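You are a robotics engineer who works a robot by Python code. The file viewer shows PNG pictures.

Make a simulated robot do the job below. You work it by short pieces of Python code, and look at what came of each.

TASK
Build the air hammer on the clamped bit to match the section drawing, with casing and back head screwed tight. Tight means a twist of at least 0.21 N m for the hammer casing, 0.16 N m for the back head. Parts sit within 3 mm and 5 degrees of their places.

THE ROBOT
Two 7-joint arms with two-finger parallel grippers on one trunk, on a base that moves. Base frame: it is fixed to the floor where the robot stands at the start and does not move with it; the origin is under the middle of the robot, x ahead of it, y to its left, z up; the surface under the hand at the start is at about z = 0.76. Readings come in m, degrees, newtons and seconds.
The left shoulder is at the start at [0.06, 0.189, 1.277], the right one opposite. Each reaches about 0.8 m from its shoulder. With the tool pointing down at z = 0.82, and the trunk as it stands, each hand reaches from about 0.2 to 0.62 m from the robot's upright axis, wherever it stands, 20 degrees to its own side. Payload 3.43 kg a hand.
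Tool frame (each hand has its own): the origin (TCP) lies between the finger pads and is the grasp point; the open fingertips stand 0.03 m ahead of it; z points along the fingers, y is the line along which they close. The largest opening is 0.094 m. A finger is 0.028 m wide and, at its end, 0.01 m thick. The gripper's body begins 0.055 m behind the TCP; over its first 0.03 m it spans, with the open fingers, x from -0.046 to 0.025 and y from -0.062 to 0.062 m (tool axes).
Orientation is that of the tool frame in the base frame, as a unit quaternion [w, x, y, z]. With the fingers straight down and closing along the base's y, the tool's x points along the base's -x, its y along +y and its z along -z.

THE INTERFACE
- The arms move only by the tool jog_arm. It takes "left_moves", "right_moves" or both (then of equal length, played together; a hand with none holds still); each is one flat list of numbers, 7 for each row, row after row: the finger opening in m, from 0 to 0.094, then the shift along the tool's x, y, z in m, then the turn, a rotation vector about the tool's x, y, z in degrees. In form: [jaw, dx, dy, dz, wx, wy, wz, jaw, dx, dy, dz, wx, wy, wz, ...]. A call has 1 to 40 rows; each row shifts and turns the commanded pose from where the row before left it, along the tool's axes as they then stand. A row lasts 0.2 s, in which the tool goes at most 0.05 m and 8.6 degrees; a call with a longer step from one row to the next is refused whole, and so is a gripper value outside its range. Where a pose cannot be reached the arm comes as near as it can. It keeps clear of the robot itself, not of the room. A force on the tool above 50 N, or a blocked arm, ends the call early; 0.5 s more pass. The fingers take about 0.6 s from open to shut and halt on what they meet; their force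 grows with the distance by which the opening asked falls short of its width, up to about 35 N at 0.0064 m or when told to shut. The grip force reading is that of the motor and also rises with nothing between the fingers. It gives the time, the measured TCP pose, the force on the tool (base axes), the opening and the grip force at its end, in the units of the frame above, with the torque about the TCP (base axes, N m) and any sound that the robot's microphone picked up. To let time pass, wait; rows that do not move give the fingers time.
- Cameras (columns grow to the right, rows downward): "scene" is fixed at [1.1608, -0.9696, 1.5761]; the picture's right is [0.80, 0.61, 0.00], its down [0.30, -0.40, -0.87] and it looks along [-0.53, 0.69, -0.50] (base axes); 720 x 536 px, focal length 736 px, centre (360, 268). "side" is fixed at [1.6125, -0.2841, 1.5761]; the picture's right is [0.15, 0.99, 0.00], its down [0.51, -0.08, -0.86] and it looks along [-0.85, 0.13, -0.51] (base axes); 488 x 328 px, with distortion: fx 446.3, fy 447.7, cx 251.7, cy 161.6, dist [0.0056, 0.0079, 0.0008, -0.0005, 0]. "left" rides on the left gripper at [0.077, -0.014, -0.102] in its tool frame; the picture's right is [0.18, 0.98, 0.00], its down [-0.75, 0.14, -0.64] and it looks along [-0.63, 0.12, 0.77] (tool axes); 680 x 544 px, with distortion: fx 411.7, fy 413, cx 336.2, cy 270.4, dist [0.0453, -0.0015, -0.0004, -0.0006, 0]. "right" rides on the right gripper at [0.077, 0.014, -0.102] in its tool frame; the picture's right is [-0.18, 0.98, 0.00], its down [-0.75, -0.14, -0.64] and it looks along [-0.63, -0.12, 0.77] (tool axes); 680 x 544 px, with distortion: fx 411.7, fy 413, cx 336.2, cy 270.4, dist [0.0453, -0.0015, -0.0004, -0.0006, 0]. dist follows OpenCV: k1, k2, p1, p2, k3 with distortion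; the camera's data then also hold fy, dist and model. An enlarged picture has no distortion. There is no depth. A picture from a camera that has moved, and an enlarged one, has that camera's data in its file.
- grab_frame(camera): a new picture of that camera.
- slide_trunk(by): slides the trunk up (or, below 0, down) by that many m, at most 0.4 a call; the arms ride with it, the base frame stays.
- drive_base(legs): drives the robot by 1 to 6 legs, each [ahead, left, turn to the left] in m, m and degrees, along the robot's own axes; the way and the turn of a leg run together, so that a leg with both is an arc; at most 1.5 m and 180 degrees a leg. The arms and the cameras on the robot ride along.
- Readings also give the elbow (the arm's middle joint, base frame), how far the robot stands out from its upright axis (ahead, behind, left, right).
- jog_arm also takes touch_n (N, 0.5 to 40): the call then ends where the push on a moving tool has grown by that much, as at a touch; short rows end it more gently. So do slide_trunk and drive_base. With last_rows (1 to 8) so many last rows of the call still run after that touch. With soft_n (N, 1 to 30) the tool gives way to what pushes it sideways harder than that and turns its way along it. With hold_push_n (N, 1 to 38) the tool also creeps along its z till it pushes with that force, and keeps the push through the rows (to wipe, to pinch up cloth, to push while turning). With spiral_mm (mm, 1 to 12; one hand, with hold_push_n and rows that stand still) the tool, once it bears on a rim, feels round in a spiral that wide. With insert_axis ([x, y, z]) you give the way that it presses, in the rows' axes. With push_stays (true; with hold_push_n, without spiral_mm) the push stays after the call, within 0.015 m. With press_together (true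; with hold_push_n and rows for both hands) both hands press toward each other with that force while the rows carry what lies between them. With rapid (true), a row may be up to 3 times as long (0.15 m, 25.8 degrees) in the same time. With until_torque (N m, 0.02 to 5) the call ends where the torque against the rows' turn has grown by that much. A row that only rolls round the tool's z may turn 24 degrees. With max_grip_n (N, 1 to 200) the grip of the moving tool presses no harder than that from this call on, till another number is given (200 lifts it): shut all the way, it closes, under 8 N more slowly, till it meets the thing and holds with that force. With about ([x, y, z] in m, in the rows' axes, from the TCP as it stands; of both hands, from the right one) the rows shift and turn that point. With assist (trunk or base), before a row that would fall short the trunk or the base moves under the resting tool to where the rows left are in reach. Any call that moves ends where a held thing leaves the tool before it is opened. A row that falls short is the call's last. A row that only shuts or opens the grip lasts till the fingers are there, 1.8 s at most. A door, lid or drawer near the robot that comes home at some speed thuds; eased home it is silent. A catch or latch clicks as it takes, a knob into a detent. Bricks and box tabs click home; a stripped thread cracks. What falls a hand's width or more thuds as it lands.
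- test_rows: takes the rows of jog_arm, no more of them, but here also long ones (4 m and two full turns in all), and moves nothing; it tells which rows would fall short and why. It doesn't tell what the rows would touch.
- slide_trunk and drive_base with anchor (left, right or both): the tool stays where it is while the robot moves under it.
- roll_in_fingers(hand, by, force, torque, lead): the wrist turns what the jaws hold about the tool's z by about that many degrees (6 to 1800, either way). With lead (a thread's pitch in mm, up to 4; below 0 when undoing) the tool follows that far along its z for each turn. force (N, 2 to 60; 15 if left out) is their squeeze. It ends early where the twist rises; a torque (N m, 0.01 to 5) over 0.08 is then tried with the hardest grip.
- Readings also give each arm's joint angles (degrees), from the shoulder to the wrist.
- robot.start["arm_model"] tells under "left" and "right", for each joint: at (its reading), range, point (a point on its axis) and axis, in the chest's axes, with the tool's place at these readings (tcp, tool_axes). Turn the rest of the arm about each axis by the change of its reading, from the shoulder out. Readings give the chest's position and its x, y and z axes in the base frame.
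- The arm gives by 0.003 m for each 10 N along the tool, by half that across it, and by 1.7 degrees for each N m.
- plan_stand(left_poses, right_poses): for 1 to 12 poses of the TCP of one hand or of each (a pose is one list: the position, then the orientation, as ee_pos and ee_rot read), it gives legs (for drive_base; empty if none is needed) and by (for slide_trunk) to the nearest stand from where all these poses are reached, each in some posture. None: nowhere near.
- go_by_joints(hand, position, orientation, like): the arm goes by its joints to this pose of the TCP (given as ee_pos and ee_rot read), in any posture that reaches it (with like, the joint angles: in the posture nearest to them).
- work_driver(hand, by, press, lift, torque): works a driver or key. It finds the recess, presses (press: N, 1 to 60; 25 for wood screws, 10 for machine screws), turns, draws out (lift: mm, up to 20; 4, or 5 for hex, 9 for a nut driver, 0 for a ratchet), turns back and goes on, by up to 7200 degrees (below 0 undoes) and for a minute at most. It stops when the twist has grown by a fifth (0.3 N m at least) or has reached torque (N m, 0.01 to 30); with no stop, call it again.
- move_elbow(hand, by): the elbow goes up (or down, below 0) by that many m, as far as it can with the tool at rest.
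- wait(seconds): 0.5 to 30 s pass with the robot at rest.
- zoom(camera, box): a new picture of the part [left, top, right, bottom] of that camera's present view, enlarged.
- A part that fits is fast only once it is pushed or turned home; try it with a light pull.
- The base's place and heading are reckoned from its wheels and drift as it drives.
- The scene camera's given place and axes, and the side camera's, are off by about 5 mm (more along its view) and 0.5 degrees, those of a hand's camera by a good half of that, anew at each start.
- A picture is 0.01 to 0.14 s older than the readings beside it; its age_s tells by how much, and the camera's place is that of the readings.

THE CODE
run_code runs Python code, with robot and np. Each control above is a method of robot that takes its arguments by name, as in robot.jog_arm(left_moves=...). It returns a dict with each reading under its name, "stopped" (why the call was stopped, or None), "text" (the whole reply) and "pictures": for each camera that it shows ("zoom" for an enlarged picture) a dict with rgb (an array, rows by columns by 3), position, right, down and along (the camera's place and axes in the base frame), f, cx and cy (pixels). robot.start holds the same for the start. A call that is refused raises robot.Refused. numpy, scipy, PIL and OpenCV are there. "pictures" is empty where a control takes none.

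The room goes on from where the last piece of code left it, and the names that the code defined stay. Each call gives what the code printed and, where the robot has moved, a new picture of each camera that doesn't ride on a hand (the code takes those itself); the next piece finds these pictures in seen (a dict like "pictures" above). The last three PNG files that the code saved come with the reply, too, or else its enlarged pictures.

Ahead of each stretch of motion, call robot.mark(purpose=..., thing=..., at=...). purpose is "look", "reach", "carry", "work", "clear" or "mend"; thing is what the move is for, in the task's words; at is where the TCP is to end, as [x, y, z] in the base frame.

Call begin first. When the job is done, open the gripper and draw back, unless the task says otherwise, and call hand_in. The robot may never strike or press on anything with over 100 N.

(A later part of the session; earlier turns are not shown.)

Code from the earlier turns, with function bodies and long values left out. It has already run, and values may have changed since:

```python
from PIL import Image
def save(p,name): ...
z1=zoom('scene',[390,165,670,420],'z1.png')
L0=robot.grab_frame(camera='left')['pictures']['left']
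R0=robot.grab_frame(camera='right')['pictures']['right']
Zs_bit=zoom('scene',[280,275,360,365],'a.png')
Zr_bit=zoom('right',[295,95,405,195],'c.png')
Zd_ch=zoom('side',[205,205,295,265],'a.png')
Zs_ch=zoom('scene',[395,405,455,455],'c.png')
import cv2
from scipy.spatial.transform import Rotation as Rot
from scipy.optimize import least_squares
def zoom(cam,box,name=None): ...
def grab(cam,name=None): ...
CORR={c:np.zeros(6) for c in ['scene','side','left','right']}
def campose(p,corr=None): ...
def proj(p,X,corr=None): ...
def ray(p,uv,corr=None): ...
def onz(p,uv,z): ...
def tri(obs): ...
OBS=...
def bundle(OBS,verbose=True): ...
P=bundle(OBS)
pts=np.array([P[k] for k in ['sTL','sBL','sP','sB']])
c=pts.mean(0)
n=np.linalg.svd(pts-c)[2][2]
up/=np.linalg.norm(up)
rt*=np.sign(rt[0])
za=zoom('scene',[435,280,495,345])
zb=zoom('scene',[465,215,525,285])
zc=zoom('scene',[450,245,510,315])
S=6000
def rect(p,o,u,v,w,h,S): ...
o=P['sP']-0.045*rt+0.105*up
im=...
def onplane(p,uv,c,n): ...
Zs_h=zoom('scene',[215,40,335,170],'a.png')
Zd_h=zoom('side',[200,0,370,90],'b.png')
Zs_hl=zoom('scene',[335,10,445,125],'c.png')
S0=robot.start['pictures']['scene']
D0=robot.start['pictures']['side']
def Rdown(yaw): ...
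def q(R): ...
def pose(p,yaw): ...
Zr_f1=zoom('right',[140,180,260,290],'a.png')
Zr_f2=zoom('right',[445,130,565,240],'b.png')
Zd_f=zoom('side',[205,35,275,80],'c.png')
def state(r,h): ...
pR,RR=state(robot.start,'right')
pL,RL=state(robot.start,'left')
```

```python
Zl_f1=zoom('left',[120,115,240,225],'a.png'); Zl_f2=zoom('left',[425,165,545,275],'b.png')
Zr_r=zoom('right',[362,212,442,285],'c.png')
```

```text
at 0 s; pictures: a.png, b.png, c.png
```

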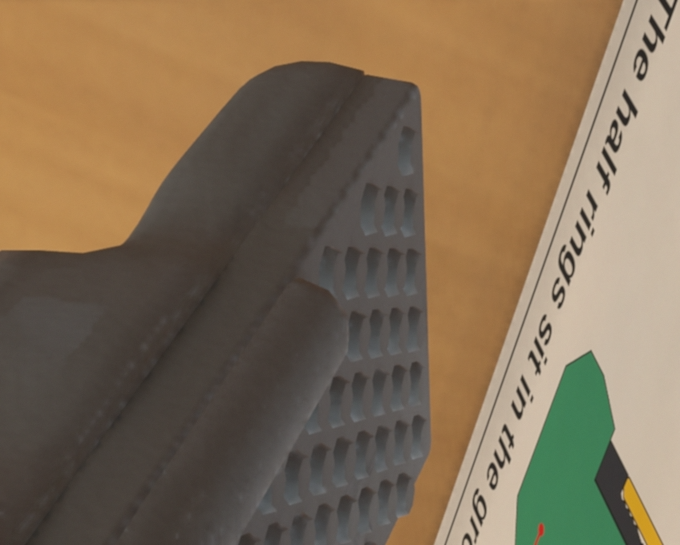

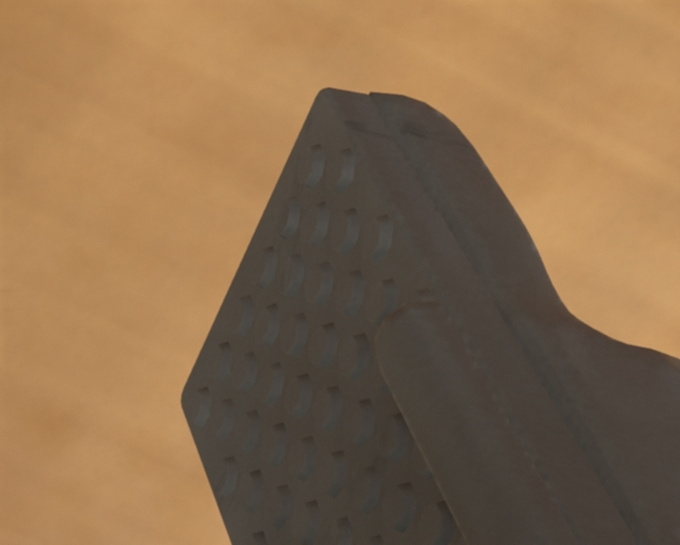

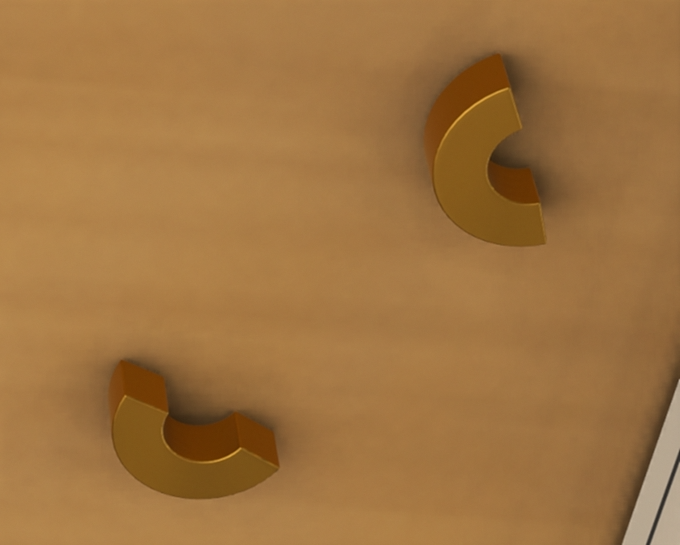

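```python
FOBS=[(Zr_f1,pR,RR,1,-1,(378,68)),(Zr_f1,pR,RR,-1,-1,(502,356)),(Zr_f2,pR,RR,1,1,(175,88)),(Zr_f2,pR,RR,-1,1,(167,432)),
(Zl_f1,pL,RL,1,-1,(420,84)),(Zl_f1,pL,RL,-1,-1,(431,451)),(Zl_f2,pL,RL,1,1,(322,86)),(Zl_f2,pL,RL,-1,1,(180,400)),
(Zs_h,pR,RR,-1,1,(430,429)),(Zs_h,pR,RR,1,1,(383,416)),(Zs_h,pR,RR,-1,-1,(270,497)),
(Zs_hl,pL,RL,-1,1,(442,428)),(Zs_hl,pL,RL,1,1,(387,416)),(Zs_hl,pL,RL,-1,-1,(304,489)),
(Zd_f,pR,RR,-1,-1,(130,257)),(Zd_f,pR,RR,-1,1,(349,246)),(Zd_f,pR,RR,1,1,(339,224)),(Zd_h,pL,RL,-1,-1,(321,214)),(Zd_h,pL,RL,-1,1,(412,209))]
FG=np.array([.0135,.047,.03])
def bundle(OBS,verbose=True):
    global FG
    cams=list(CORR); names=list(OBS)
    x0=np.r_[np.concatenate([CORR[c] for c in cams]),np.concatenate([tri(OBS[n]) for n in names]),FG]
    def res(x):
        corr={c:x[6*i:6*i+6] for i,c in enumerate(cams)}; r=[]
        for j,n in enumerate(names):
            X=x[24+3*j:27+3*j]
            for p,uv in OBS[n]:
                d=np.linalg.norm(X-p['position']); sig=np.hypot(0.7,0.00012*p['f']/d)
                r+=list((proj(p,X,corr)-uv)/sig)
        for p,pp,RRR,sx,sy,uv in FOBS:
            X=pp+RRR.apply(x[-3:]*[sx,sy,1]); d=np.linalg.norm(X-p['position']); sig=np.hypot(1.2,0.0002*p['f']/d)
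            r+=list((proj(p,X,corr)-uv)/sig)
        r+=list((x[-3:]-[.0135,.047,.03])/[.001,.0007,.0005])
        for c in cams:
            s=1 if c in('scene','side') else 0.55
            r+=list(corr[c][:3]/(np.array([.004,.004,.007])*s))+list(corr[c][3:]/(np.radians(.4)*s))
        return np.array(r)
    s=least_squares(res,x0,loss='soft_l1',f_scale=2,x_scale=1e-3)
    cov=np.linalg.inv(s.jac.T@s.jac); sd=np.sqrt(np.diag(cov)); FG=s.x[-3:]
    for i,c in enumerate(cams):
        CORR[c]=s.x[6*i:6*i+6]
        if verbose: print(c,CORR[c][:3]*1e3,np.degrees(CORR[c][3:]),'sd',sd[6*i:6*i+3]*1e3,np.degrees(sd[6*i+3:6*i+6]))
    P={}
    for j,n in enumerate(names):
        P[n]=s.x[24+3*j:27+3*j]
        if verbose: print(n,P[n],'sd',np.round(sd[24+3*j:27+3*j]*1e3,1),[tuple(np.round(proj(p,P[n])-uv,1).tolist()) for p,uv in OBS[n]])
    if verbose: print('FG',FG,[tuple(np.round(proj(p,pp+RRR.apply(FG*[sx,sy,1]))-uv,1).tolist()) for p,pp,RRR,sx,sy,uv in FOBS])
    return P
P=bundle(OBS)
print(RR.inv().apply(campose(R0)[0]-pR),RL.inv().apply(campose(L0)[0]-pL))
def hexfit(p,uvs,z):
    X=np.array([onz(p,uv,z) for uv in uvs])[:,:2]; c=X.mean(0); d=X-c
    a=np.degrees(np.arctan2(d[:,1],d[:,0])); print(c,np.hypot(*d.T)*1e3,a%60,(a%60).mean())
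hexfit(Zs_ch,[(294,104),(401,101),(464,163),(423,228),(315,232),(251,169)],P['chuck'][2])
hexfit(Zd_ch,[(112,166),(133,180),(124,202),(92,208),(72,194),(81,173)],P['chuck'][2])
zr=P['r1a'][2]
for uvs in ([(510,88),(521,128),(540,204),(545,243)],[(126,396),(167,412),(241,448),(279,467)]):
    X=np.array([onz(Zr_r,uv,zr) for uv in uvs])[:,:2]; d=np.diff(X,axis=0); print(X,np.linalg.norm(d,axis=1),np.degrees(np.arctan2(d[:,1],d[:,0])),np.linalg.norm(X[3]-X[0]),np.degrees(np.arctan2(*(X[3]-X[0])[::-1])))
zb=P['bit'][2]
for uv in [(251,350),(297,289),(376,294),(408,367)]:
    d=onz(Zr_bit,uv,zb-.0315)-P['bit']; print(np.hypot(d[0],d[1]),np.degrees(np.arctan2(d[1],d[0]))%60)
for uv in [(306,203),(352,211),(393,194)]:
    d=onz(Zs_bit,uv,zb-.0315)-P['bit']; print(np.hypot(d[0],d[1]),np.degrees(np.arctan2(d[1],d[0]))%60)
```

```text
scene [-0.6379  0.2107  4.8727] [-0.1769  0.0671  0.5245] sd [1.9478 2.2135 2.0576] [0.0965 0.0852 0.0821]
side [3.0313 2.3986 1.3329] [-0.0806 -0.0031  0.1283] sd [2.1504 2.7631 2.2572] [0.1189 0.0888 0.0728]
left [0.6337 2.9465 5.8095] [ 0.1609 -0.1822  0.0729] sd [0.3208 0.4595 0.6056] [0.117  0.1059 0.0687]
right [-0.4828  0.0341 -6.8749] [-0.1591  0.1552 -0.0686] sd [0.272  0.4967 0.6205] [0.1173 0.0776 0.0852]
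bit [ 0.4325 -0.1375  0.8878] sd [0.5 0.4 0.7] [(-0.5, 0.0), (0.4, 0.3), (0.3, -0.2), (-0.2, 0.3)]
chuck [ 0.7139 -0.2216  0.7994] sd [0.9 0.7 1. ] [(0.0, -0.3), (0.5, 0.4), (-0.6, -0.0)]
piston [ 0.3962 -0.3349  0.9007] sd [0.6 0.6 0.7] [(-0.0, -0.2), (-0.1, 0.2), (0.0, -0.0)]
head [ 0.3207 -0.3003  0.8352] sd [0.7 0.6 0.9] [(-0.1, -0.0), (0.1, -0.0)]
casing [0.4276 0.2716 0.9287] sd [0.6 0.7 0.9] [(-1.0, 0.1), (0.0, 0.5), (0.3, 0.5)]
b_nn [ 0.353  -0.1898  0.7764] sd [0.7 0.6 0.9] [(0.7, 0.1), (-0.0, -0.3), (-0.4, -0.3)]
b_np [ 0.3929 -0.0518  0.7758] sd [0.7 0.6 1. ] [(-0.0, 0.0), (0.0, 0.0)]
b_pn [ 0.472  -0.2242  0.7755] sd [0.8 0.6 0.9] [(0.6, -0.2), (-0.2, 0.1), (-0.3, -0.2)]
b_pp [ 0.5117 -0.086   0.7756] sd [0.7 0.5 0.9] [(-0.2, -0.1), (-0.1, 0.2), (0.1, 0.3), (0.1, -0.2)]
r1a [ 0.5845 -0.0517  0.7712] sd [0.8 0.6 1. ] [(1.2, -0.3), (0.3, -0.3), (-1.0, -0.6)]
r1b [ 0.6222 -0.0464  0.7715] sd [0.8 0.7 1. ] [(-0.4, 1.2), (0.2, -0.8), (0.4, 0.3)]
r2a [ 0.6455 -0.1328  0.7709] sd [0.9 0.7 1. ] [(-0.5, -0.2), (-1.2, 0.6), (1.2, 0.2)]
r2b [ 0.6707 -0.103   0.7709] sd [0.9 0.7 1. ] [(-0.6, 0.5), (0.4, -0.2), (0.3, 0.4)]
sTL [0.5391 0.1707 1.0192] sd [0.5 0.5 0.7] [(0.7, -0.0), (-1.4, -0.3), (0.4, -0.3)]
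sBL [0.499  0.032  0.7703] sd [0.8 0.7 1. ] [(0.6, -0.1), (-0.3, -0.5)]
sP [0.6556 0.0718 0.9124] sd [0.7 0.7 0.9] [(0.0, -0.0), (-0.0, -0.0)]
sB [0.6502 0.012  0.8116] sd [0.8 0.7 1. ] [(0.1, -0.0), (-0.1, -0.1)]
FG [0.0138 0.0476 0.03  ] [(-0.6, 0.3), (0.8, 0.5), (-0.1, 4.4), (-0.4, -5.7), (0.1, -0.9), (1.2, 0.4), (-0.5, -0.8), (-1.1, 0.8), (0.3, -0.9), (-1.7, -1.8), (-0.2, 1.3), (0.5, -0.1), (-0.6, -0.5), (0.6, 1.2), (-0.7, -0.0), (0.9, -1.0), (1.2, -0.1), (0.3, 0.2), (0.7, 0.2)]
[ 0.0808  0.0134 -0.1054] [ 0.0717 -0.0129 -0.0985]
[ 0.7138 -0.2215] [15.587  15.5427 15.2804 15.4527 15.5094 15.4104] [39.0765 39.0294 38.7038 39.321  39.5561 39.1063] 39.13220527570825
[ 0.7139 -0.2216] [15.9744 15.4506 15.4036 15.647  15.1858 15.0484] [37.4165 40.82   36.777  36.1544 40.7783 38.1184] 38.34409900110059
[[ 0.5849 -0.0516]
 [ 0.5944 -0.05  ]
 [ 0.6129 -0.0472]
 [ 0.6226 -0.0466]] [0.0096 0.0187 0.0096] [9.7152 8.6604 3.4398] 0.03798893933875236 7.605503882499208
[[ 0.646  -0.132 ]
 [ 0.6517 -0.1243]
 [ 0.6641 -0.1104]
 [ 0.6707 -0.1032]] [0.0096 0.0186 0.0098] [53.4336 48.3256 47.661 ] 0.037933742541433946 49.44525187236414
0.014725862954691573 14.440702852026746
0.014636187131544066 14.297888443819602
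0.014947068987955744 15.01359881942011
0.015107694006668669 11.432008045580801
0.015309987471498136 14.751251683512294
0.01393825699157203 14.335116377847214
0.014377145235043551 17.54969958492508
at 0 s; pictures: none, as the robot has not moved
```

```python
LAST=robot.start
def to_rows(p,R,poses):
    out=[]
    for pp,RRr,j in poses:
        out+= [float(j)]+[float(a) for a in R.inv().apply(np.array(pp)-p)]+[float(a) for a in (R.inv()*RRr).as_rotvec(degrees=True)]
        p,R=np.array(pp),RRr
    return out
def test(h,wps,off=(0,0,0)):
    p,R=state(LAST,h)
    r=robot.test_rows(**{h+'_moves':to_rows(p,R,[(np.array(w[:3])-off,Rdown(w[3]),0.07) for w in wps])})
    return r['text']
B=P['bit']
WR=[(.714,-.222,.87,12),(.714,-.222,.792,12),(.714,-.222,.90,12),(B[0],B[1],.94,-13),(B[0],B[1],.85,-13),(.665,-.127,.79,-40),(B[0],B[1]-.04,.89,-90),(.605,-.06,.79,-82),(B[0],B[1],.95,0),(B[0],B[1]+.04,.89,90),(.396,-.335,.92,0),(.396,-.335,1.1,0),(B[0],B[1],1.18,0),(B[0],B[1],1.04,0),(.3207,-.30,1.0,0),(.3207,-.30,.81,0),(B[0],B[1],1.06,60),(B[0],B[1],1.06,-60)]
WL=[(.4276,.2716,1.0,0),(.4276,.2716,.91,0),(.4276,.2716,1.05,0),(B[0],B[1],1.05,0),(B[0],B[1],.99,0),(B[0],B[1],.99,-90)]
for off in [(.15,0,0),(.15,.06,0),(.16,.09,0),(.12,0,-.1)]:
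    print(off); print(test('right',WR,off)); print(test('left',WL,off))
```

```text
(0.15, 0, 0)
right hand would fall short: row 15, 16, 17 (row 15: the arm would meet the robot's body; short by 0.173 m and 0.0 degrees; another posture of the arm reaches the last pose; with assist the robot looks for a place from which the rows are in reach)
left hand would fall short: row 4, 5, 6 (row 4: the arm would meet the other arm; short by 0.099 m and 0.0 degrees; no clear posture reaches the last pose from here; it does with the base 0.071 m ahead and 0.071 to the left; it does with the tool turned by [21.0, -21.0, 0.0] degrees about the base axes; with assist the robot looks for a place from which the rows are in reach)
(0.15, 0.06, 0)
right hand would fall short: row 15, 16, 17 (row 15: the arm would meet the robot's body; short by 0.171 m and 0.0 degrees; another posture of the arm reaches the last pose; with assist the robot looks for a place from which the rows are in reach)
left hand would fall short: row 4, 5, 6 (row 4: the arm would meet the other arm; short by 0.158 m and 0.0 degrees; no clear posture reaches the last pose from here; it does with the base 0.071 m ahead and 0.071 to the left; it does with the tool turned by [15.0, 0.0, 0.0] degrees about the base axes; with assist the robot looks for a place from which the rows are in reach)
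(0.16, 0.09, 0)
right hand would fall short: row 15 (row 15: the arm would meet the robot's body; short by 0.178 m and 0.0 degrees; another posture of the arm reaches the last pose; with assist the robot looks for a place from which the rows are in reach)
left hand would fall short: row 4, 5, 6 (row 4: the arm would meet the other arm; short by 0.173 m and 0.0 degrees; another posture of the arm reaches the last pose; with assist the robot looks for a place from which the rows are in reach)
(0.12, 0, -0.1)
right hand would fall short: row 13 (row 13: joint 6 at its end (1 is at the shoulder); short by 0.029 m and 0.0 degrees; another posture of the arm reaches the last pose; with assist the robot looks for a place from which the rows are in reach)
left hand would fall short: row 4, 5, 6 (row 4: the arm would meet the other arm; short by 0.086 m and 0.0 degrees; no clear posture reaches the last pose from here; it does with the base 0.071 m ahead and 0.071 to the left; it does with the tool turned by [21.0, -21.0, 0.0] degrees about the base axes; with assist the robot looks for a place from which the rows are in reach)
at 0 s; pictures: scene, side
```

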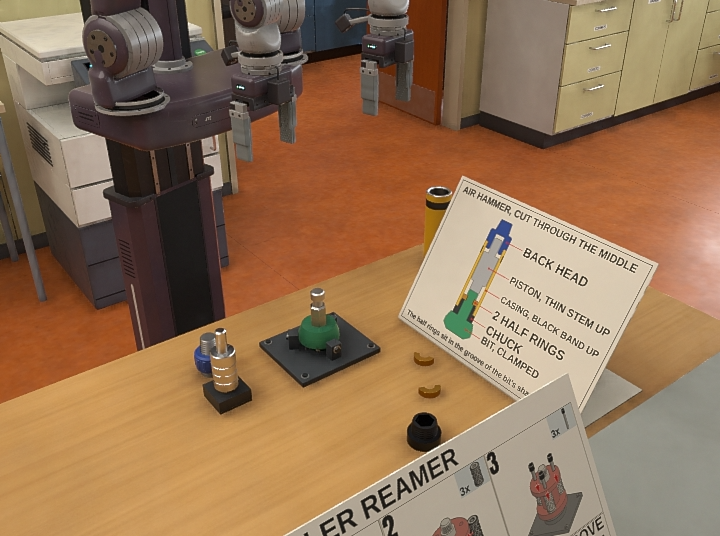

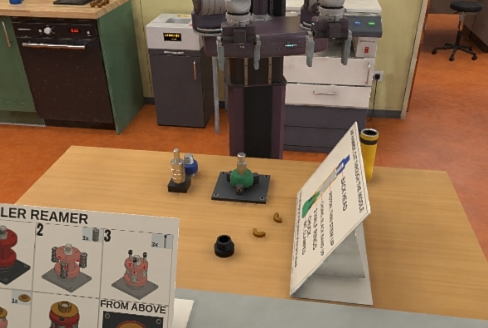

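```python
print(robot.plan_stand(right_poses=[pose([.714,-.222,.792],0)])['text'])
print(robot.plan_stand(right_poses=[pose([.665,-.127,.792],0)])['text'])
WR=[(.714,-.222,.87,12),(.714,-.222,.792,12),(.714,-.222,.90,12),(B[0],B[1],.94,-13),(B[0],B[1],.85,-13),(.665,-.127,.79,-40),(B[0],B[1]-.04,.89,-90),(.605,-.06,.79,-82),(B[0],B[1],.95,0),(B[0],B[1]+.04,.89,90),(.396,-.335,.92,60),(.396,-.335,1.1,60),(B[0],B[1],1.19,60),(B[0],B[1],1.04,60),(B[0],B[1],1.08,60),(.3207,-.30,1.0,60),(.3207,-.30,.81,60),(.3207,-.30,1.0,60),(B[0],B[1],1.1,60),(B[0],B[1],1.04,60),(B[0],B[1],1.04,-60)]
for off in [(.135,.07,0),(.145,.07,0),(.155,.07,0),(.165,.07,0),(.155,.09,0),(.14,.07,-.03)]:
    print(off); print(test('right',WR[:10],off)); print(test('right',WR[10:],off))
```

```text
legs: [[0.225, 0.0, 0.0]]
by: -0.1
legs: [[0.225, 0.075, 0.0]]
by: 0.0
(0.135, 0.07, 0)
right hand would fall short: row 2 (row 2: joint 6 at its end (1 is at the shoulder); short by 0.008 m and 0.0 degrees; another posture of the arm reaches the last pose; with assist the robot looks for a place from which the rows are in reach)
every row is in reach
(0.145, 0.07, 0)
every row is in reach
every row is in reach
(0.155, 0.07, 0)
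every row is in reach
every row is in reach
(0.165, 0.07, 0)
every row is in reach
every row is in reach
(0.155, 0.09, 0)
every row is in reach
every row is in reach
(0.14, 0.07, -0.03)
every row is in reach
every row is in reach
at 0 s; pictures: scene, side
```

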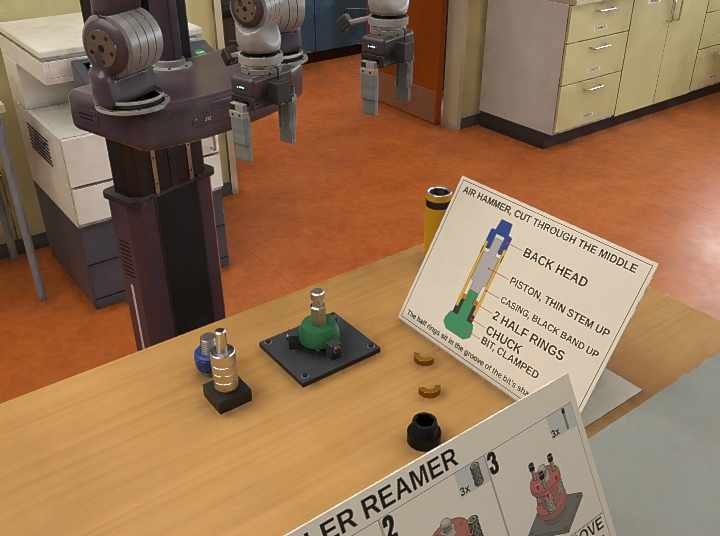

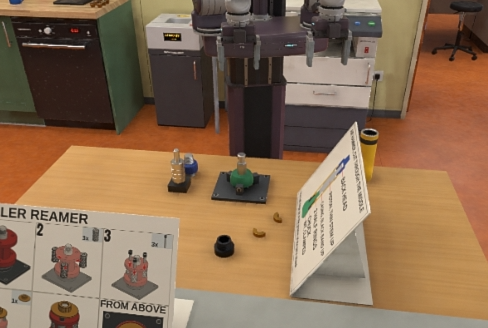

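```python
robot.mark(purpose='reach',thing='chuck',at=[.714,-.222,.793])
LAST=robot.drive_base(legs=[[0.16,0.07,0]]); print(LAST['text'])
R1=grab('right','a.png'); L1=grab('left','b.png')
```

```text
time_s: 2.0
left_ee_pos: [0.5577, 0.191, 1.1743]
left_ee_rot: [-0.003, 0.0, 1.0, 0.001]
left_force: [1.7, 1.0, -0.9]
left_ft_torque: [0.0, 0.05, 0.02]
left_grip_width: 0.0939
left_grip_force: 0.1
left_joint angles: [-11.4, 13.7, 11.3, 113.3, 0.0, 41.7, 11.4]
left_elbow: [0.3515, 0.2301, 1.5586]
right_ee_pos: [0.4872, -0.0581, 1.1515]
right_ee_rot: [-0.002, 0.0, 1.0, 0.001]
right_force: [0.2, 0.7, 0.1]
right_ft_torque: [-0.02, 0.05, -0.03]
right_grip_width: 0.0939
right_grip_force: 0.1
right_joint angles: [-12.9, 4.2, 17.1, 127.4, 0.0, 31.3, 12.9]
right_elbow: [0.319, -0.0962, 1.5716]
trunk travel left (down, up): [-0.849, 0.141]
robot x, y, heading: [0.1588, 0.0668, 0.1]
stands out: [0.447, 0.26, 0.267, 0.267]
chest position: [0.1644, 0.0688, 1.2778]
chest axes: [[1.0, 0.0001, -0.0025], [-0.0001, 1.0, -0.0005], [0.0025, 0.0005, 1.0]]
at 2 s; pictures: scene, side, a.png, b.png
```

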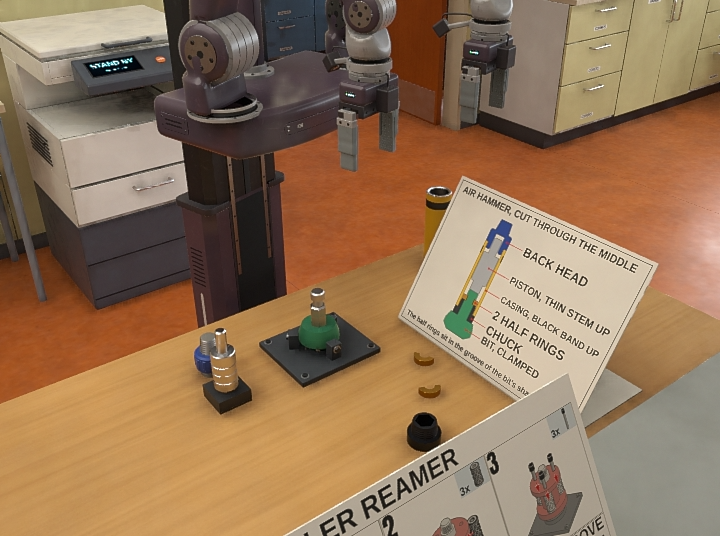

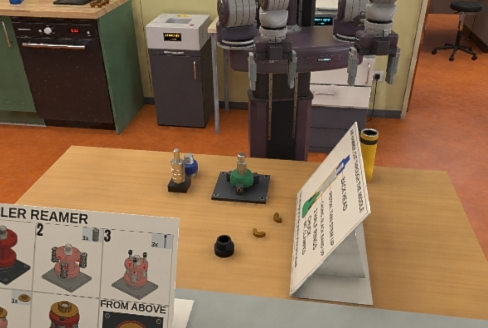

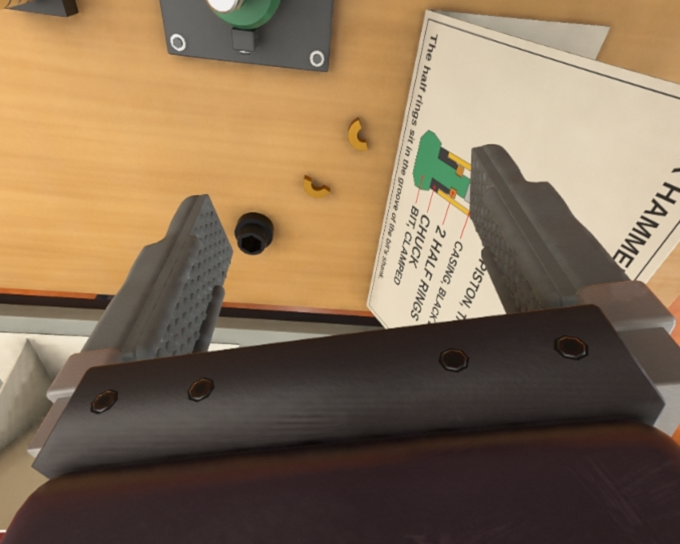

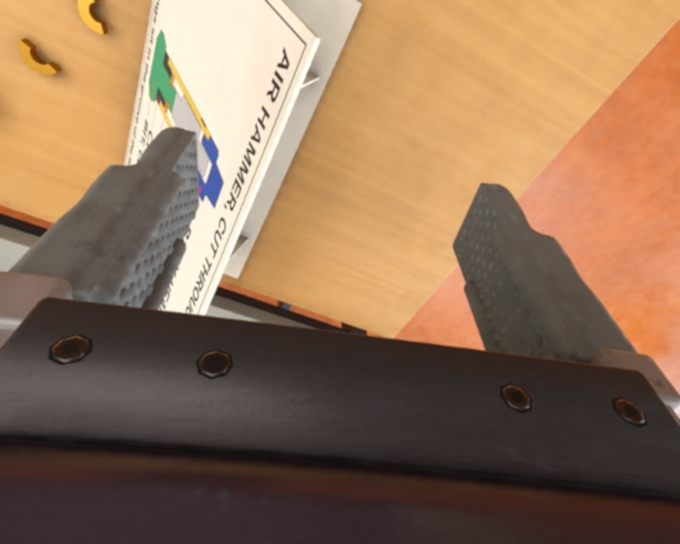

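```python
def circ(c,r,z=None,n=72,a0=0,a1=360):
    a=np.radians(np.linspace(a0,a1,n+1)); z=c[2] if z is None else z
    return np.c_[c[0]+r*np.cos(a),c[1]+r*np.sin(a),np.full(n+1,z)]
def overlay(p,curves,name,gamma=1.0,dots=False):
    im=(255*(p['rgb']/255.)**gamma).astype(np.uint8).copy()
    cols=[(255,0,0),(0,255,255),(255,0,255),(0,255,0),(255,255,0),(80,120,255)]
    for i,cv in enumerate(curves):
        uv=proj(p,np.atleast_2d(cv))
        if len(uv)==1 or (dots and len(uv)>8):
            for u in uv: cv2.circle(im,tuple((u*16).astype(int).tolist()),24 if len(uv)==1 else 10,cols[i%6],-1,cv2.LINE_AA,4)
        else: cv2.polylines(im,[(uv*16).astype(np.int32)],False,cols[i%6],1,cv2.LINE_AA,4)
    Image.fromarray(im).save(name)
def zat(cam,X,half,name=None):
    full=grab(cam); u,v=proj(full,np.array(X,float)); H,W=full['rgb'].shape[:2]
    hw=half*full['f']/((np.array(X)-full['position'])@full['along']); hw=max(hw,W/12); hh=hw*H/W
    u=np.clip(u,min(hw,W/2),max(W-hw,W/2)); v=np.clip(v,min(hh,H/2),max(H-hh,H/2))
    return zoom(cam,[max(0,u-hw),max(0,v-hh),min(W,u+hw),min(H,v+hh)],name)
Z1a=zoom('right',[225,110,385,265]); Z1b=zoom('right',[160,0,340,100])
overlay(Z1a,[circ(P['chuck'],.01545,n=6,a0=39.1,a1=399.1)]+[P[k] for k in['r1a','r1b','r2a','r2b']],'a.png',.6)
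overlay(Z1b,[P[k] for k in['b_pn','b_pp','bit']]+[circ(P['bit'],.0105)],'b.png')
pR1,RR1=state(LAST,'right'); print(RR1.inv().apply(R1['position']-pR1))
Z1c=zat('scene',pR1,.08); overlay(Z1c,[pR1+RR1.apply(FG*[sx,sy,1]) for sx in(-1,1) for sy in(-1,1)],'c.png')
```

```text
[ 0.078   0.0139 -0.1017]
at 2 s; pictures: a.png, b.png, c.png
```

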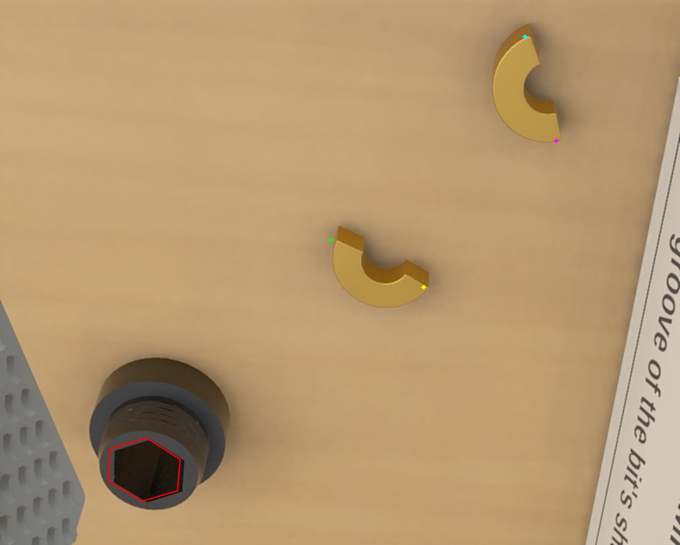

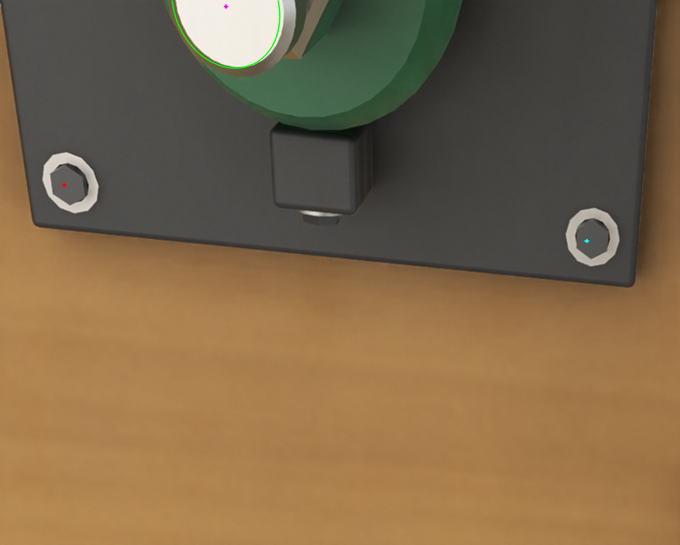

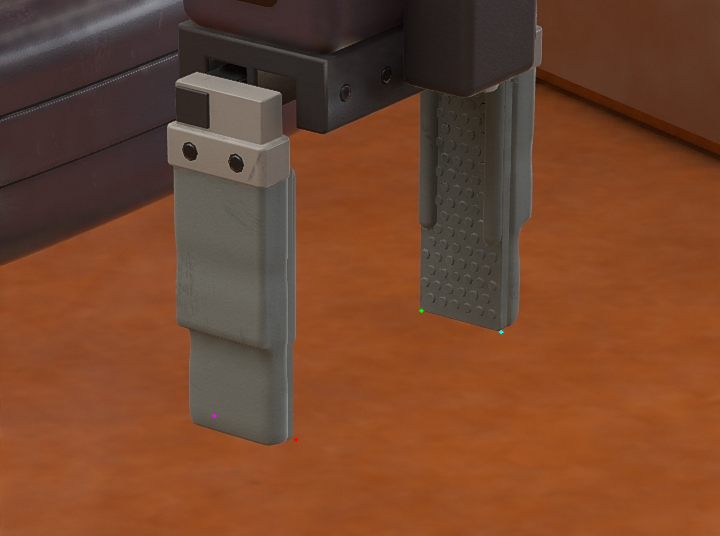

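```python
r=robot.grab_frame(camera='right'); print(r['text']); print([k for k in r]); print(r['pictures']['right']['position'],R1['position'],Z1a['position'])
r=robot.test_rows(right_moves=[.08,0,0,0,0,0,0]); print([k for k in r])
for p,RRr in((R0,RR),(R1,RR1)):
    print(RRr.inv().apply(p['along']),RRr.inv().apply(p['right']))
pL1,RL1=state(LAST,'left'); print(RL1.inv().apply(L1['position']-pL1))
```

```text
taken
['stopped', 'text', 'taken', 'pictures']
[ 0.4096 -0.0444  1.2535] [ 0.4096 -0.0444  1.2535] [ 0.4096 -0.0444  1.2535]
['stopped', 'text', 'every row is in reach', 'pictures']
[-0.6301 -0.1212  0.767 ] [-0.185   0.9827  0.0033]
[-0.6307 -0.1194  0.7668] [-0.1831  0.9831  0.0024]
[ 0.0778 -0.0137 -0.1026]
at 2 s; pictures: scene, side
```

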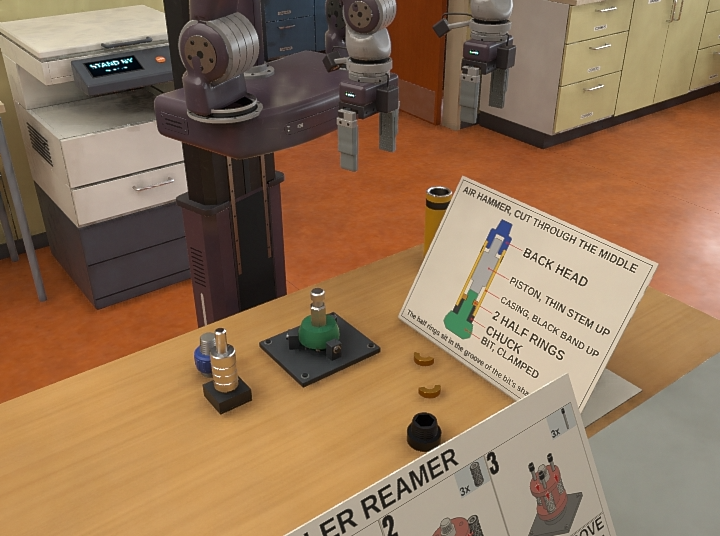

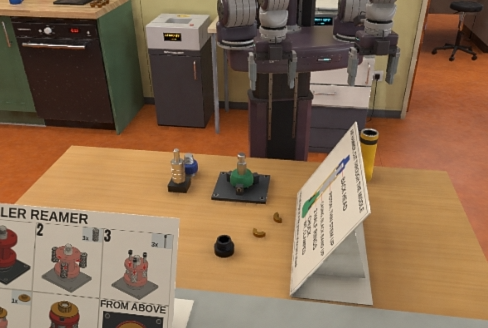

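```python
CT={}
for h,p,pp,RRr in(('right',R0,pR,RR),('left',L0,pL,RL)):
    C,Rm=campose(p); CT[h]=(RRr.inv().apply(C-pp),RRr.inv().as_matrix()@Rm)
CORR0=dict(CORR); CORR['tool']=np.zeros(6)
def retool(p):
    h=p['cam']
    if h in CT:
        pp,RRr=state(LAST,h); M=RRr.as_matrix()@CT[h][1]
        p['given']={k:p[k] for k in('position','right','down','along')}
        p['position']=pp+RRr.apply(CT[h][0]); p['right'],p['down'],p['along']=M.T; p['cam']='tool'; p['tcp']=(pp,RRr); p['hand']=h
    return p
_zoom,_grab=zoom,grab
def zoom(cam,box,name=None): return retool(_zoom(cam,box,name))
def grab(cam,name=None): return retool(_grab(cam,name))
def yawof(R):
    y=R.apply([0,1,0]); return np.degrees(np.arctan2(-y[0],y[1]))
JAW={'left':.094,'right':.094}
def plan(h,vias,yaw=None,jaw=None,v=0.042,w=8.0,rad=0.04,acc=0.014,yspan=(0,1),jspan=(0,1),n=None):
    """rounded path through vias, eased in and out; returns poses"""
    p0,R0_=state(LAST,h); y0=yawof(R0_); yaw=y0 if yaw is None else yaw
    j0=JAW[h]; jaw=j0 if jaw is None else jaw
    V=[p0]+[np.array(a,float) for a in vias]; pts=[V[0]]
    for i in range(1,len(V)-1):
        a,b=V[i-1]-V[i],V[i+1]-V[i]; la,lb=np.linalg.norm(a),np.linalg.norm(b)
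        ra=min(rad,la*(0.8 if i==1 else .5)); rb=min(rad,lb*(0.8 if i==len(V)-2 else .5))
        A_,B_=V[i]+a/la*ra,V[i]+b/lb*rb
        for t in np.linspace(0,1,20): pts.append((1-t)**2*A_+2*t*(1-t)*V[i]+t*t*B_)
    pts.append(V[-1]); pts=np.array(pts); s=np.r_[0,np.cumsum(np.linalg.norm(np.diff(pts,axis=0),axis=1))]; Lg=max(s[-1],1e-9)
    dy=yaw-y0; tilt=(Rdown(y0).inv()*R0_).as_rotvec()
    for N in ([n] if n else range(1,80)):
        k=np.arange(N); ramp=max(1,v/acc); sp=np.minimum(1,np.minimum(k+1,N-k)/ramp); u=np.cumsum(sp)/sp.sum()
        fy=np.clip((u-yspan[0])/(yspan[1]-yspan[0]),0,1)
        if np.diff(np.r_[0,u]).max()*Lg<=v*sp.max()+1e-9 and np.abs(np.diff(np.r_[0,fy])*dy).max()<=w: break
    fj=np.clip((u-jspan[0])/(jspan[1]-jspan[0]),0,1)
    return [(np.array([np.interp(ui*Lg,s,pts[:,k]) for k in range(3)]),Rdown(y0+dy*f)*Rot.from_rotvec(tilt*(1-ui)),j0+(jaw-j0)*g) for ui,f,g in zip(u,fy,fj)]
def brief(h):
    r=LAST; p,R=state(r,h); z=R.apply([0,0,1])
    print('t',r['time_s'],h,p,'yaw %.1f'%yawof(R),'tilt',np.round(np.degrees(z[:2]),2),'F',r[h+'_force'],'T',r[h+'_ft_torque'],'w',r[h+'_grip_width'],'gf',r[h+'_grip_force'],'stopped',r['stopped'])
    known=set(robot.start)
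    ex={k:v for k,v in r.items() if k not in known}
    if ex: print('  ',ex)
def run(h,poses,**kw):
    global LAST
    p,R=state(LAST,h); rows=to_rows(p,R,poses)
    LAST=robot.jog_arm(**{h+'_moves':rows},**kw); JAW[h]=poses[-1][2]; brief(h); return LAST
def jog(h,rows,**kw):
    global LAST
    LAST=robot.jog_arm(**{h+'_moves':[float(a) for r in rows for a in r]},**kw); JAW[h]=rows[-1][0]; brief(h); return LAST
def chk(h,poses):
    p,R=state(LAST,h); t=robot.test_rows(**{h+'_moves':to_rows(p,R,poses)})['text']; print(len(poses),t); return 'every row' in t
CH=P['chuck']+[0,.001,0]
ps=plan('right',[(CH[0]-.01,CH[1]+.007,.92),(CH[0],CH[1],.845)],yaw=12,jaw=.076,rad=.06,yspan=(0,.85),jspan=(.3,.7))
if chk('right',ps):
    robot.mark(purpose='reach',thing='chuck',at=[CH[0],CH[1],.793]); run('right',ps)
    Z2=zat('right',CH-[0,0,.015],.05)
    overlay(Z2,[circ(CH,.01545,n=6,a0=39.1,a1=399.1),circ(CH,.019),circ(CH,.027,CH[2]-.0215),circ(CH,.027,CH[2]-.0395)],'a.png',.6,True); grab('right','b.png')
```

```text
13 every row is in reach
t 5.8 right [ 0.7117 -0.2224  0.8469] yaw 11.8 tilt [ 0.01 -0.11] F [-0.3, 0.6, -0.2] T [0.04, -0.01, -0.01] w 0.0763 gf 0.1 stopped None
   {"right joints allow a turn about the tool's z of": [190.0, -150.0]}
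at 6 s; pictures: scene, side, a.png, b.png
```

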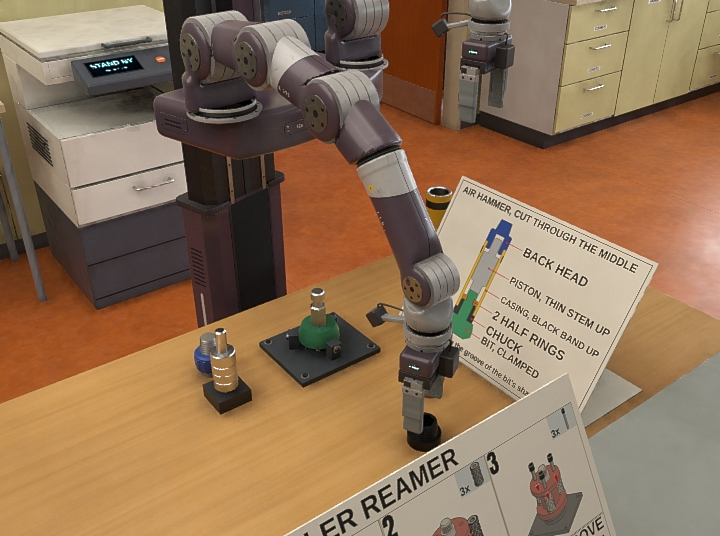

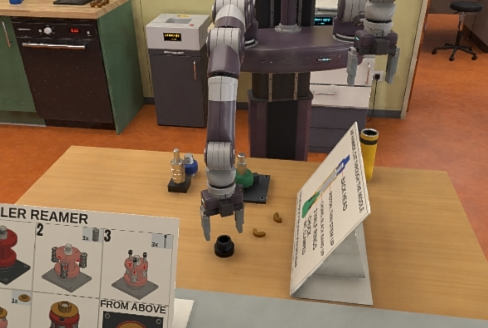

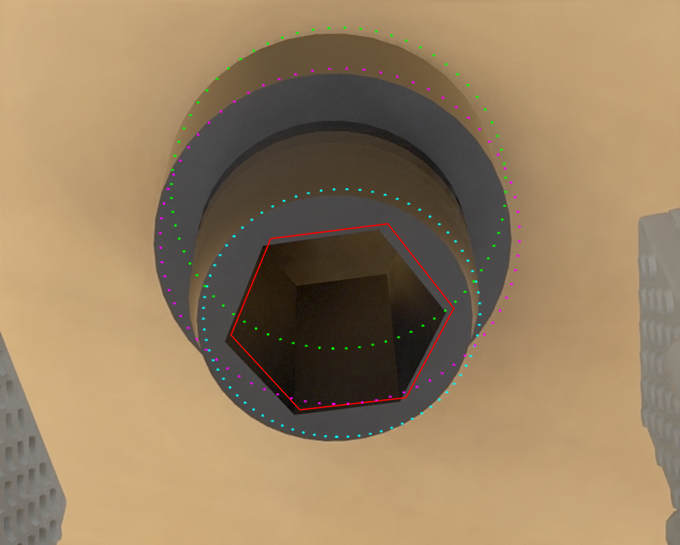

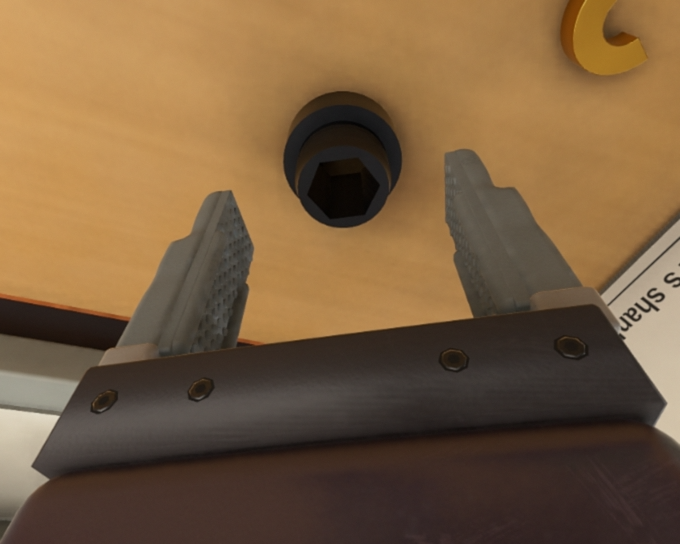

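```python
def fithex(p,uvs,c0,r,a0):
    uvs=np.array(uvs,float)
    def res(x):
        U=proj(p,circ(x[:3],r,n=6,a0=x[3],a1=x[3]+360)[:6]); return np.concatenate([U[np.argmin(np.linalg.norm(U-u,axis=1))]-u for u in uvs])
    s=least_squares(res,np.r_[c0,a0],x_scale=[1e-3]*3+[1]); print(s.x,np.abs(s.fun).max()); return s.x
uv=[(263.5,245),(379,229.5),(445.5,313),(400,401),(294.5,415),(225.5,341)]
hexfit(Z2,uv,CH[2]); fithex(Z2,uv,CH,.01547,39.1)
def camtcp(p):
    g=p['given']; pp,RRr=p['tcp']; return RRr.inv().apply(g['position']-pp)
print(camtcp(Z2))
def fk(r,h):
    m=robot.start['arm_model'][h]; dq=np.array(r[h+'_joint angles'])-m['at']; X=np.array(m['tcp'])
    for i in range(6,-1,-1):
        X=m['point'][i]+Rot.from_rotvec(np.array(m['axis'][i])*dq[i],degrees=True).apply(X-m['point'][i])
    return np.array(r['chest position'])+X@np.array(r['chest axes'])
print(fk(LAST,'right'),fk(robot.start,'right')); print(LAST['text'])
def tips(h):
    p,R=state(LAST,h); g=LAST[h+'_grip_width']/2+FG[1]-.04695
    return [p+R.apply([sx*FG[0],sy*g,FG[2]]) for sx in(-1,1) for sy in(-1,1)]
Za=zat('scene',CH+[0,0,.02],.07); overlay(Za,tips('right')+[circ(P['chuck'],.019)],'a.png')
Za=zat('side',CH+[0,0,.02],.07); overlay(Za,tips('right')+[circ(P['chuck'],.019)],'b.png')
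Za=zoom('right',[190,130,500,300]); overlay(Za,tips('right'),'c.png')
```

```text
[ 0.7148 -0.2214] [15.4051 15.3905 15.3182 15.3298 15.4897 15.3404] [39.4382 39.8004 39.4971 39.923  39.7867 39.6694] 39.685794487190975
[ 0.7153 -0.2214  0.7985 39.6768] 0.7093765198842448
[ 0.0771  0.0136 -0.1025]
[ 0.7108 -0.2214  0.8488] [ 0.3233 -0.1281  1.1523]
time_s: 5.8
left_ee_pos: [0.5557, 0.1892, 1.1753]
left_ee_rot: [-0.002, 0.0, 1.0, 0.001]
left_force: [-0.7, 0.0, 0.2]
left_ft_torque: [0.01, -0.01, -0.03]
left_grip_width: 0.0939
left_grip_force: 0.0
left_joint angles: [-11.5, 13.4, 11.4, 113.6, 0.0, 41.6, 11.5]
left_elbow: [0.3521, 0.2303, 1.5602]
right_ee_pos: [0.7117, -0.2224, 0.8469]
right_ee_rot: [0.0, -0.103, 0.995, -0.001]
right_force: [-0.3, 0.6, -0.2]
right_ft_torque: [0.04, -0.01, -0.01]
right_grip_width: 0.0763
right_grip_force: 0.1
right_joint angles: [11.8, 83.7, 8.9, 51.7, -0.1, 35.5, -23.5]
right_elbow: [0.5256, -0.1855, 1.2544]
right joints allow a turn about the tool's z of: [190.0, -150.0]
trunk travel left (down, up): [-0.849, 0.141]
robot x, y, heading: [0.1587, 0.0668, 0.1]
stands out: [0.601, 0.26, 0.266, 0.346]
chest position: [0.1618, 0.07, 1.278]
chest axes: [[1.0, 0.0, -0.0021], [0.0, 1.0, 0.0005], [0.0021, -0.0005, 1.0]]
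at 6 s; pictures: a.png, b.png, c.png
```

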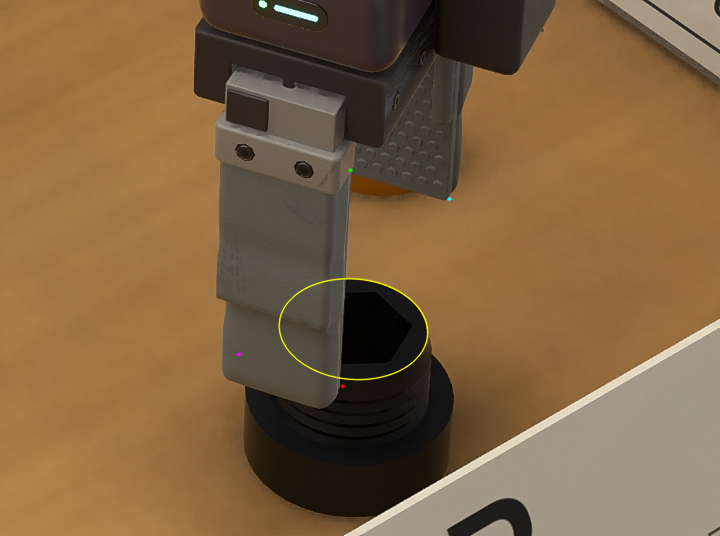

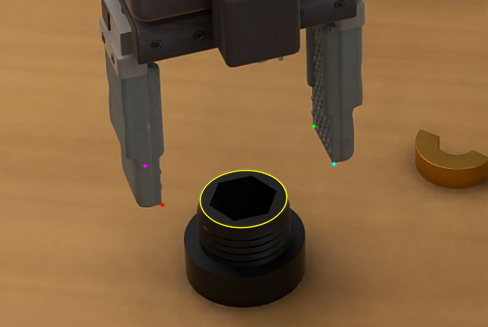

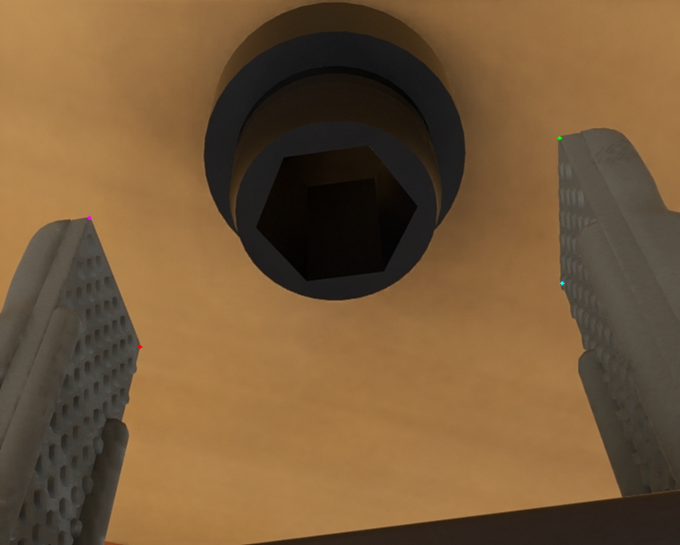

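```python
ps=plan('right',[(.715,-.2214,.825),(.715,-.2214,.7928)],yaw=12,v=.02,acc=.008)
run('right',ps+[(ps[-1][0],ps[-1][1],0.0)])
def intool(h,X):
    p,R=state(LAST,h); return R.inv().apply(np.array(X)-p)
def fromtool(h,X):
    p,R=state(LAST,h); return p+R.apply(np.array(X))
CH=np.array([.715,-.2214,.799])
Z3=zat('right',CH-[0,0,.012],.045)
overlay(Z3,[circ(CH,.01545,n=6,a0=39.6,a1=399.6),circ(CH,.019),circ(CH,.027,CH[2]-.0215),circ(CH,.027,CH[2]-.0395)],'a.png',.6,True)
```

```text
t 8.1 right [ 0.7152 -0.2211  0.792 ] yaw 12.4 tilt [-0.23 -0.02] F [-0.2, 0.4, 1.3] T [-0.02, -0.11, 0.01] w 0.0533 gf 34.7 stopped None
   {"right joints allow a turn about the tool's z of": [190.0, -150.0]}
at 8 s; pictures: scene, side, a.png
```

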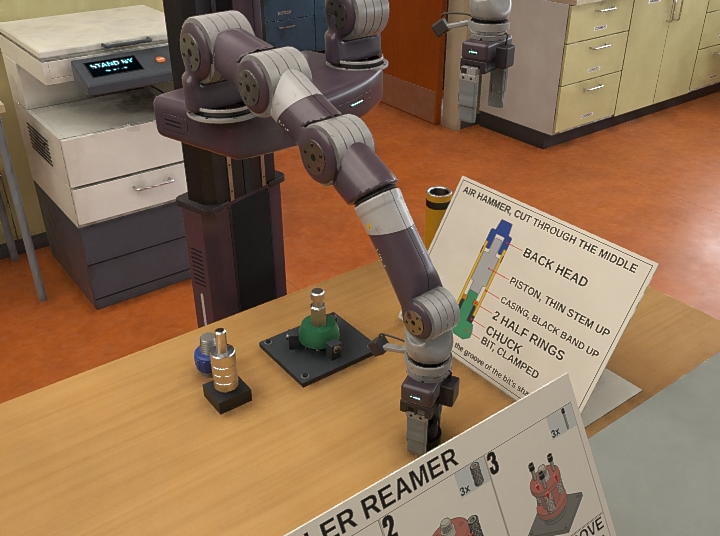

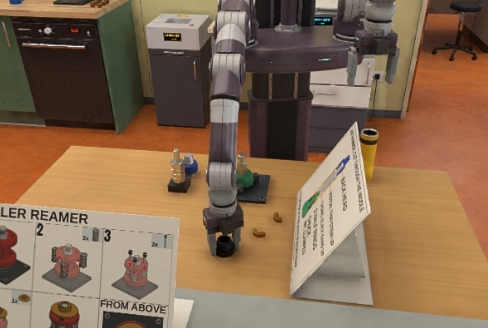

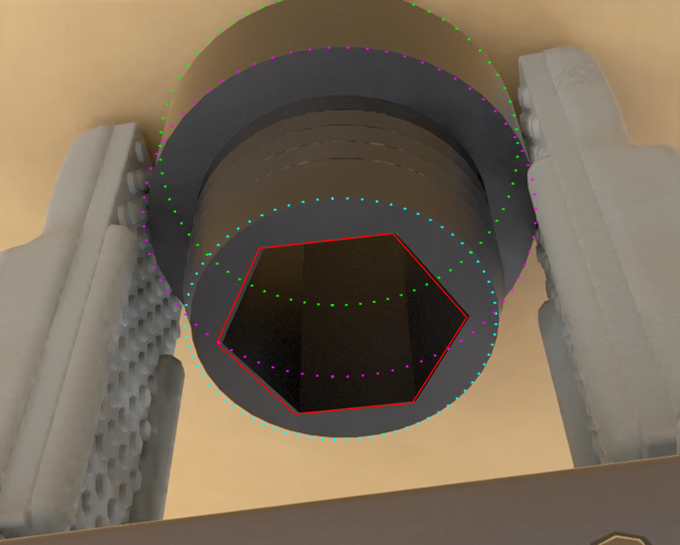

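```python
B=P['bit']+[0.0003,0.0005,0]
ps=plan('right',[(.712,-.2205,.86),(B[0]+.02,B[1]-.006,.965),(B[0],B[1],.932)],yaw=-12.9,rad=.05,yspan=(.1,.85))
if chk('right',ps):
    robot.mark(purpose='carry',thing='chuck',at=[B[0],B[1],.852]); run('right',ps)
    ct=fromtool('right',[0,0,-.007]); y=yawof(state(LAST,'right')[1])
    Z4=zat('right',B+[0,0,-.015],.075)
    overlay(Z4,[circ(ct,.01545,n=6,a0=27.2+y,a1=387.2+y),circ(ct,.027,ct[2]-.0215),circ(B,.0312,B[2]-.068),circ(B,.015,B[2]-.068,n=6,a0=14.2,a1=374.2)],'a.png',.7,True)
    Z4s=zat('scene',B+[0,0,.01],.05); overlay(Z4s,[circ(ct,.027,ct[2]-.0393),circ(ct,.019),circ(P['bit'],.0105)],'b.png',.7,True)
    Z4d=zat('side',B+[0,0,.01],.05); overlay(Z4d,[circ(ct,.027,ct[2]-.0393,n=36),circ(ct,.019,n=36),circ(P['bit'],.0105,n=18)],'c.png',.7,True)
```

```text
11 every row is in reach
t 9.9 right [ 0.5466 -0.1694  0.9292] yaw -6.4 tilt [ 0.69 -0.04] F [-0.3, 0.5, 0.4] T [0.0, -0.04, 0.0] w 0.0001 gf 26.8 stopped stopped in row 7 (right hand): the held thing left the tool; the commanded pose is now the measured one
   {"right joints allow a turn about the tool's z of": [330.0, -330.0], 'heard': 'thud', 'stopped in row 7 (right hand)': 'the held thing left the tool; the commanded pose is now the measured one'}
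at 10 s; pictures: scene, side, a.png, b.png, c.png
```

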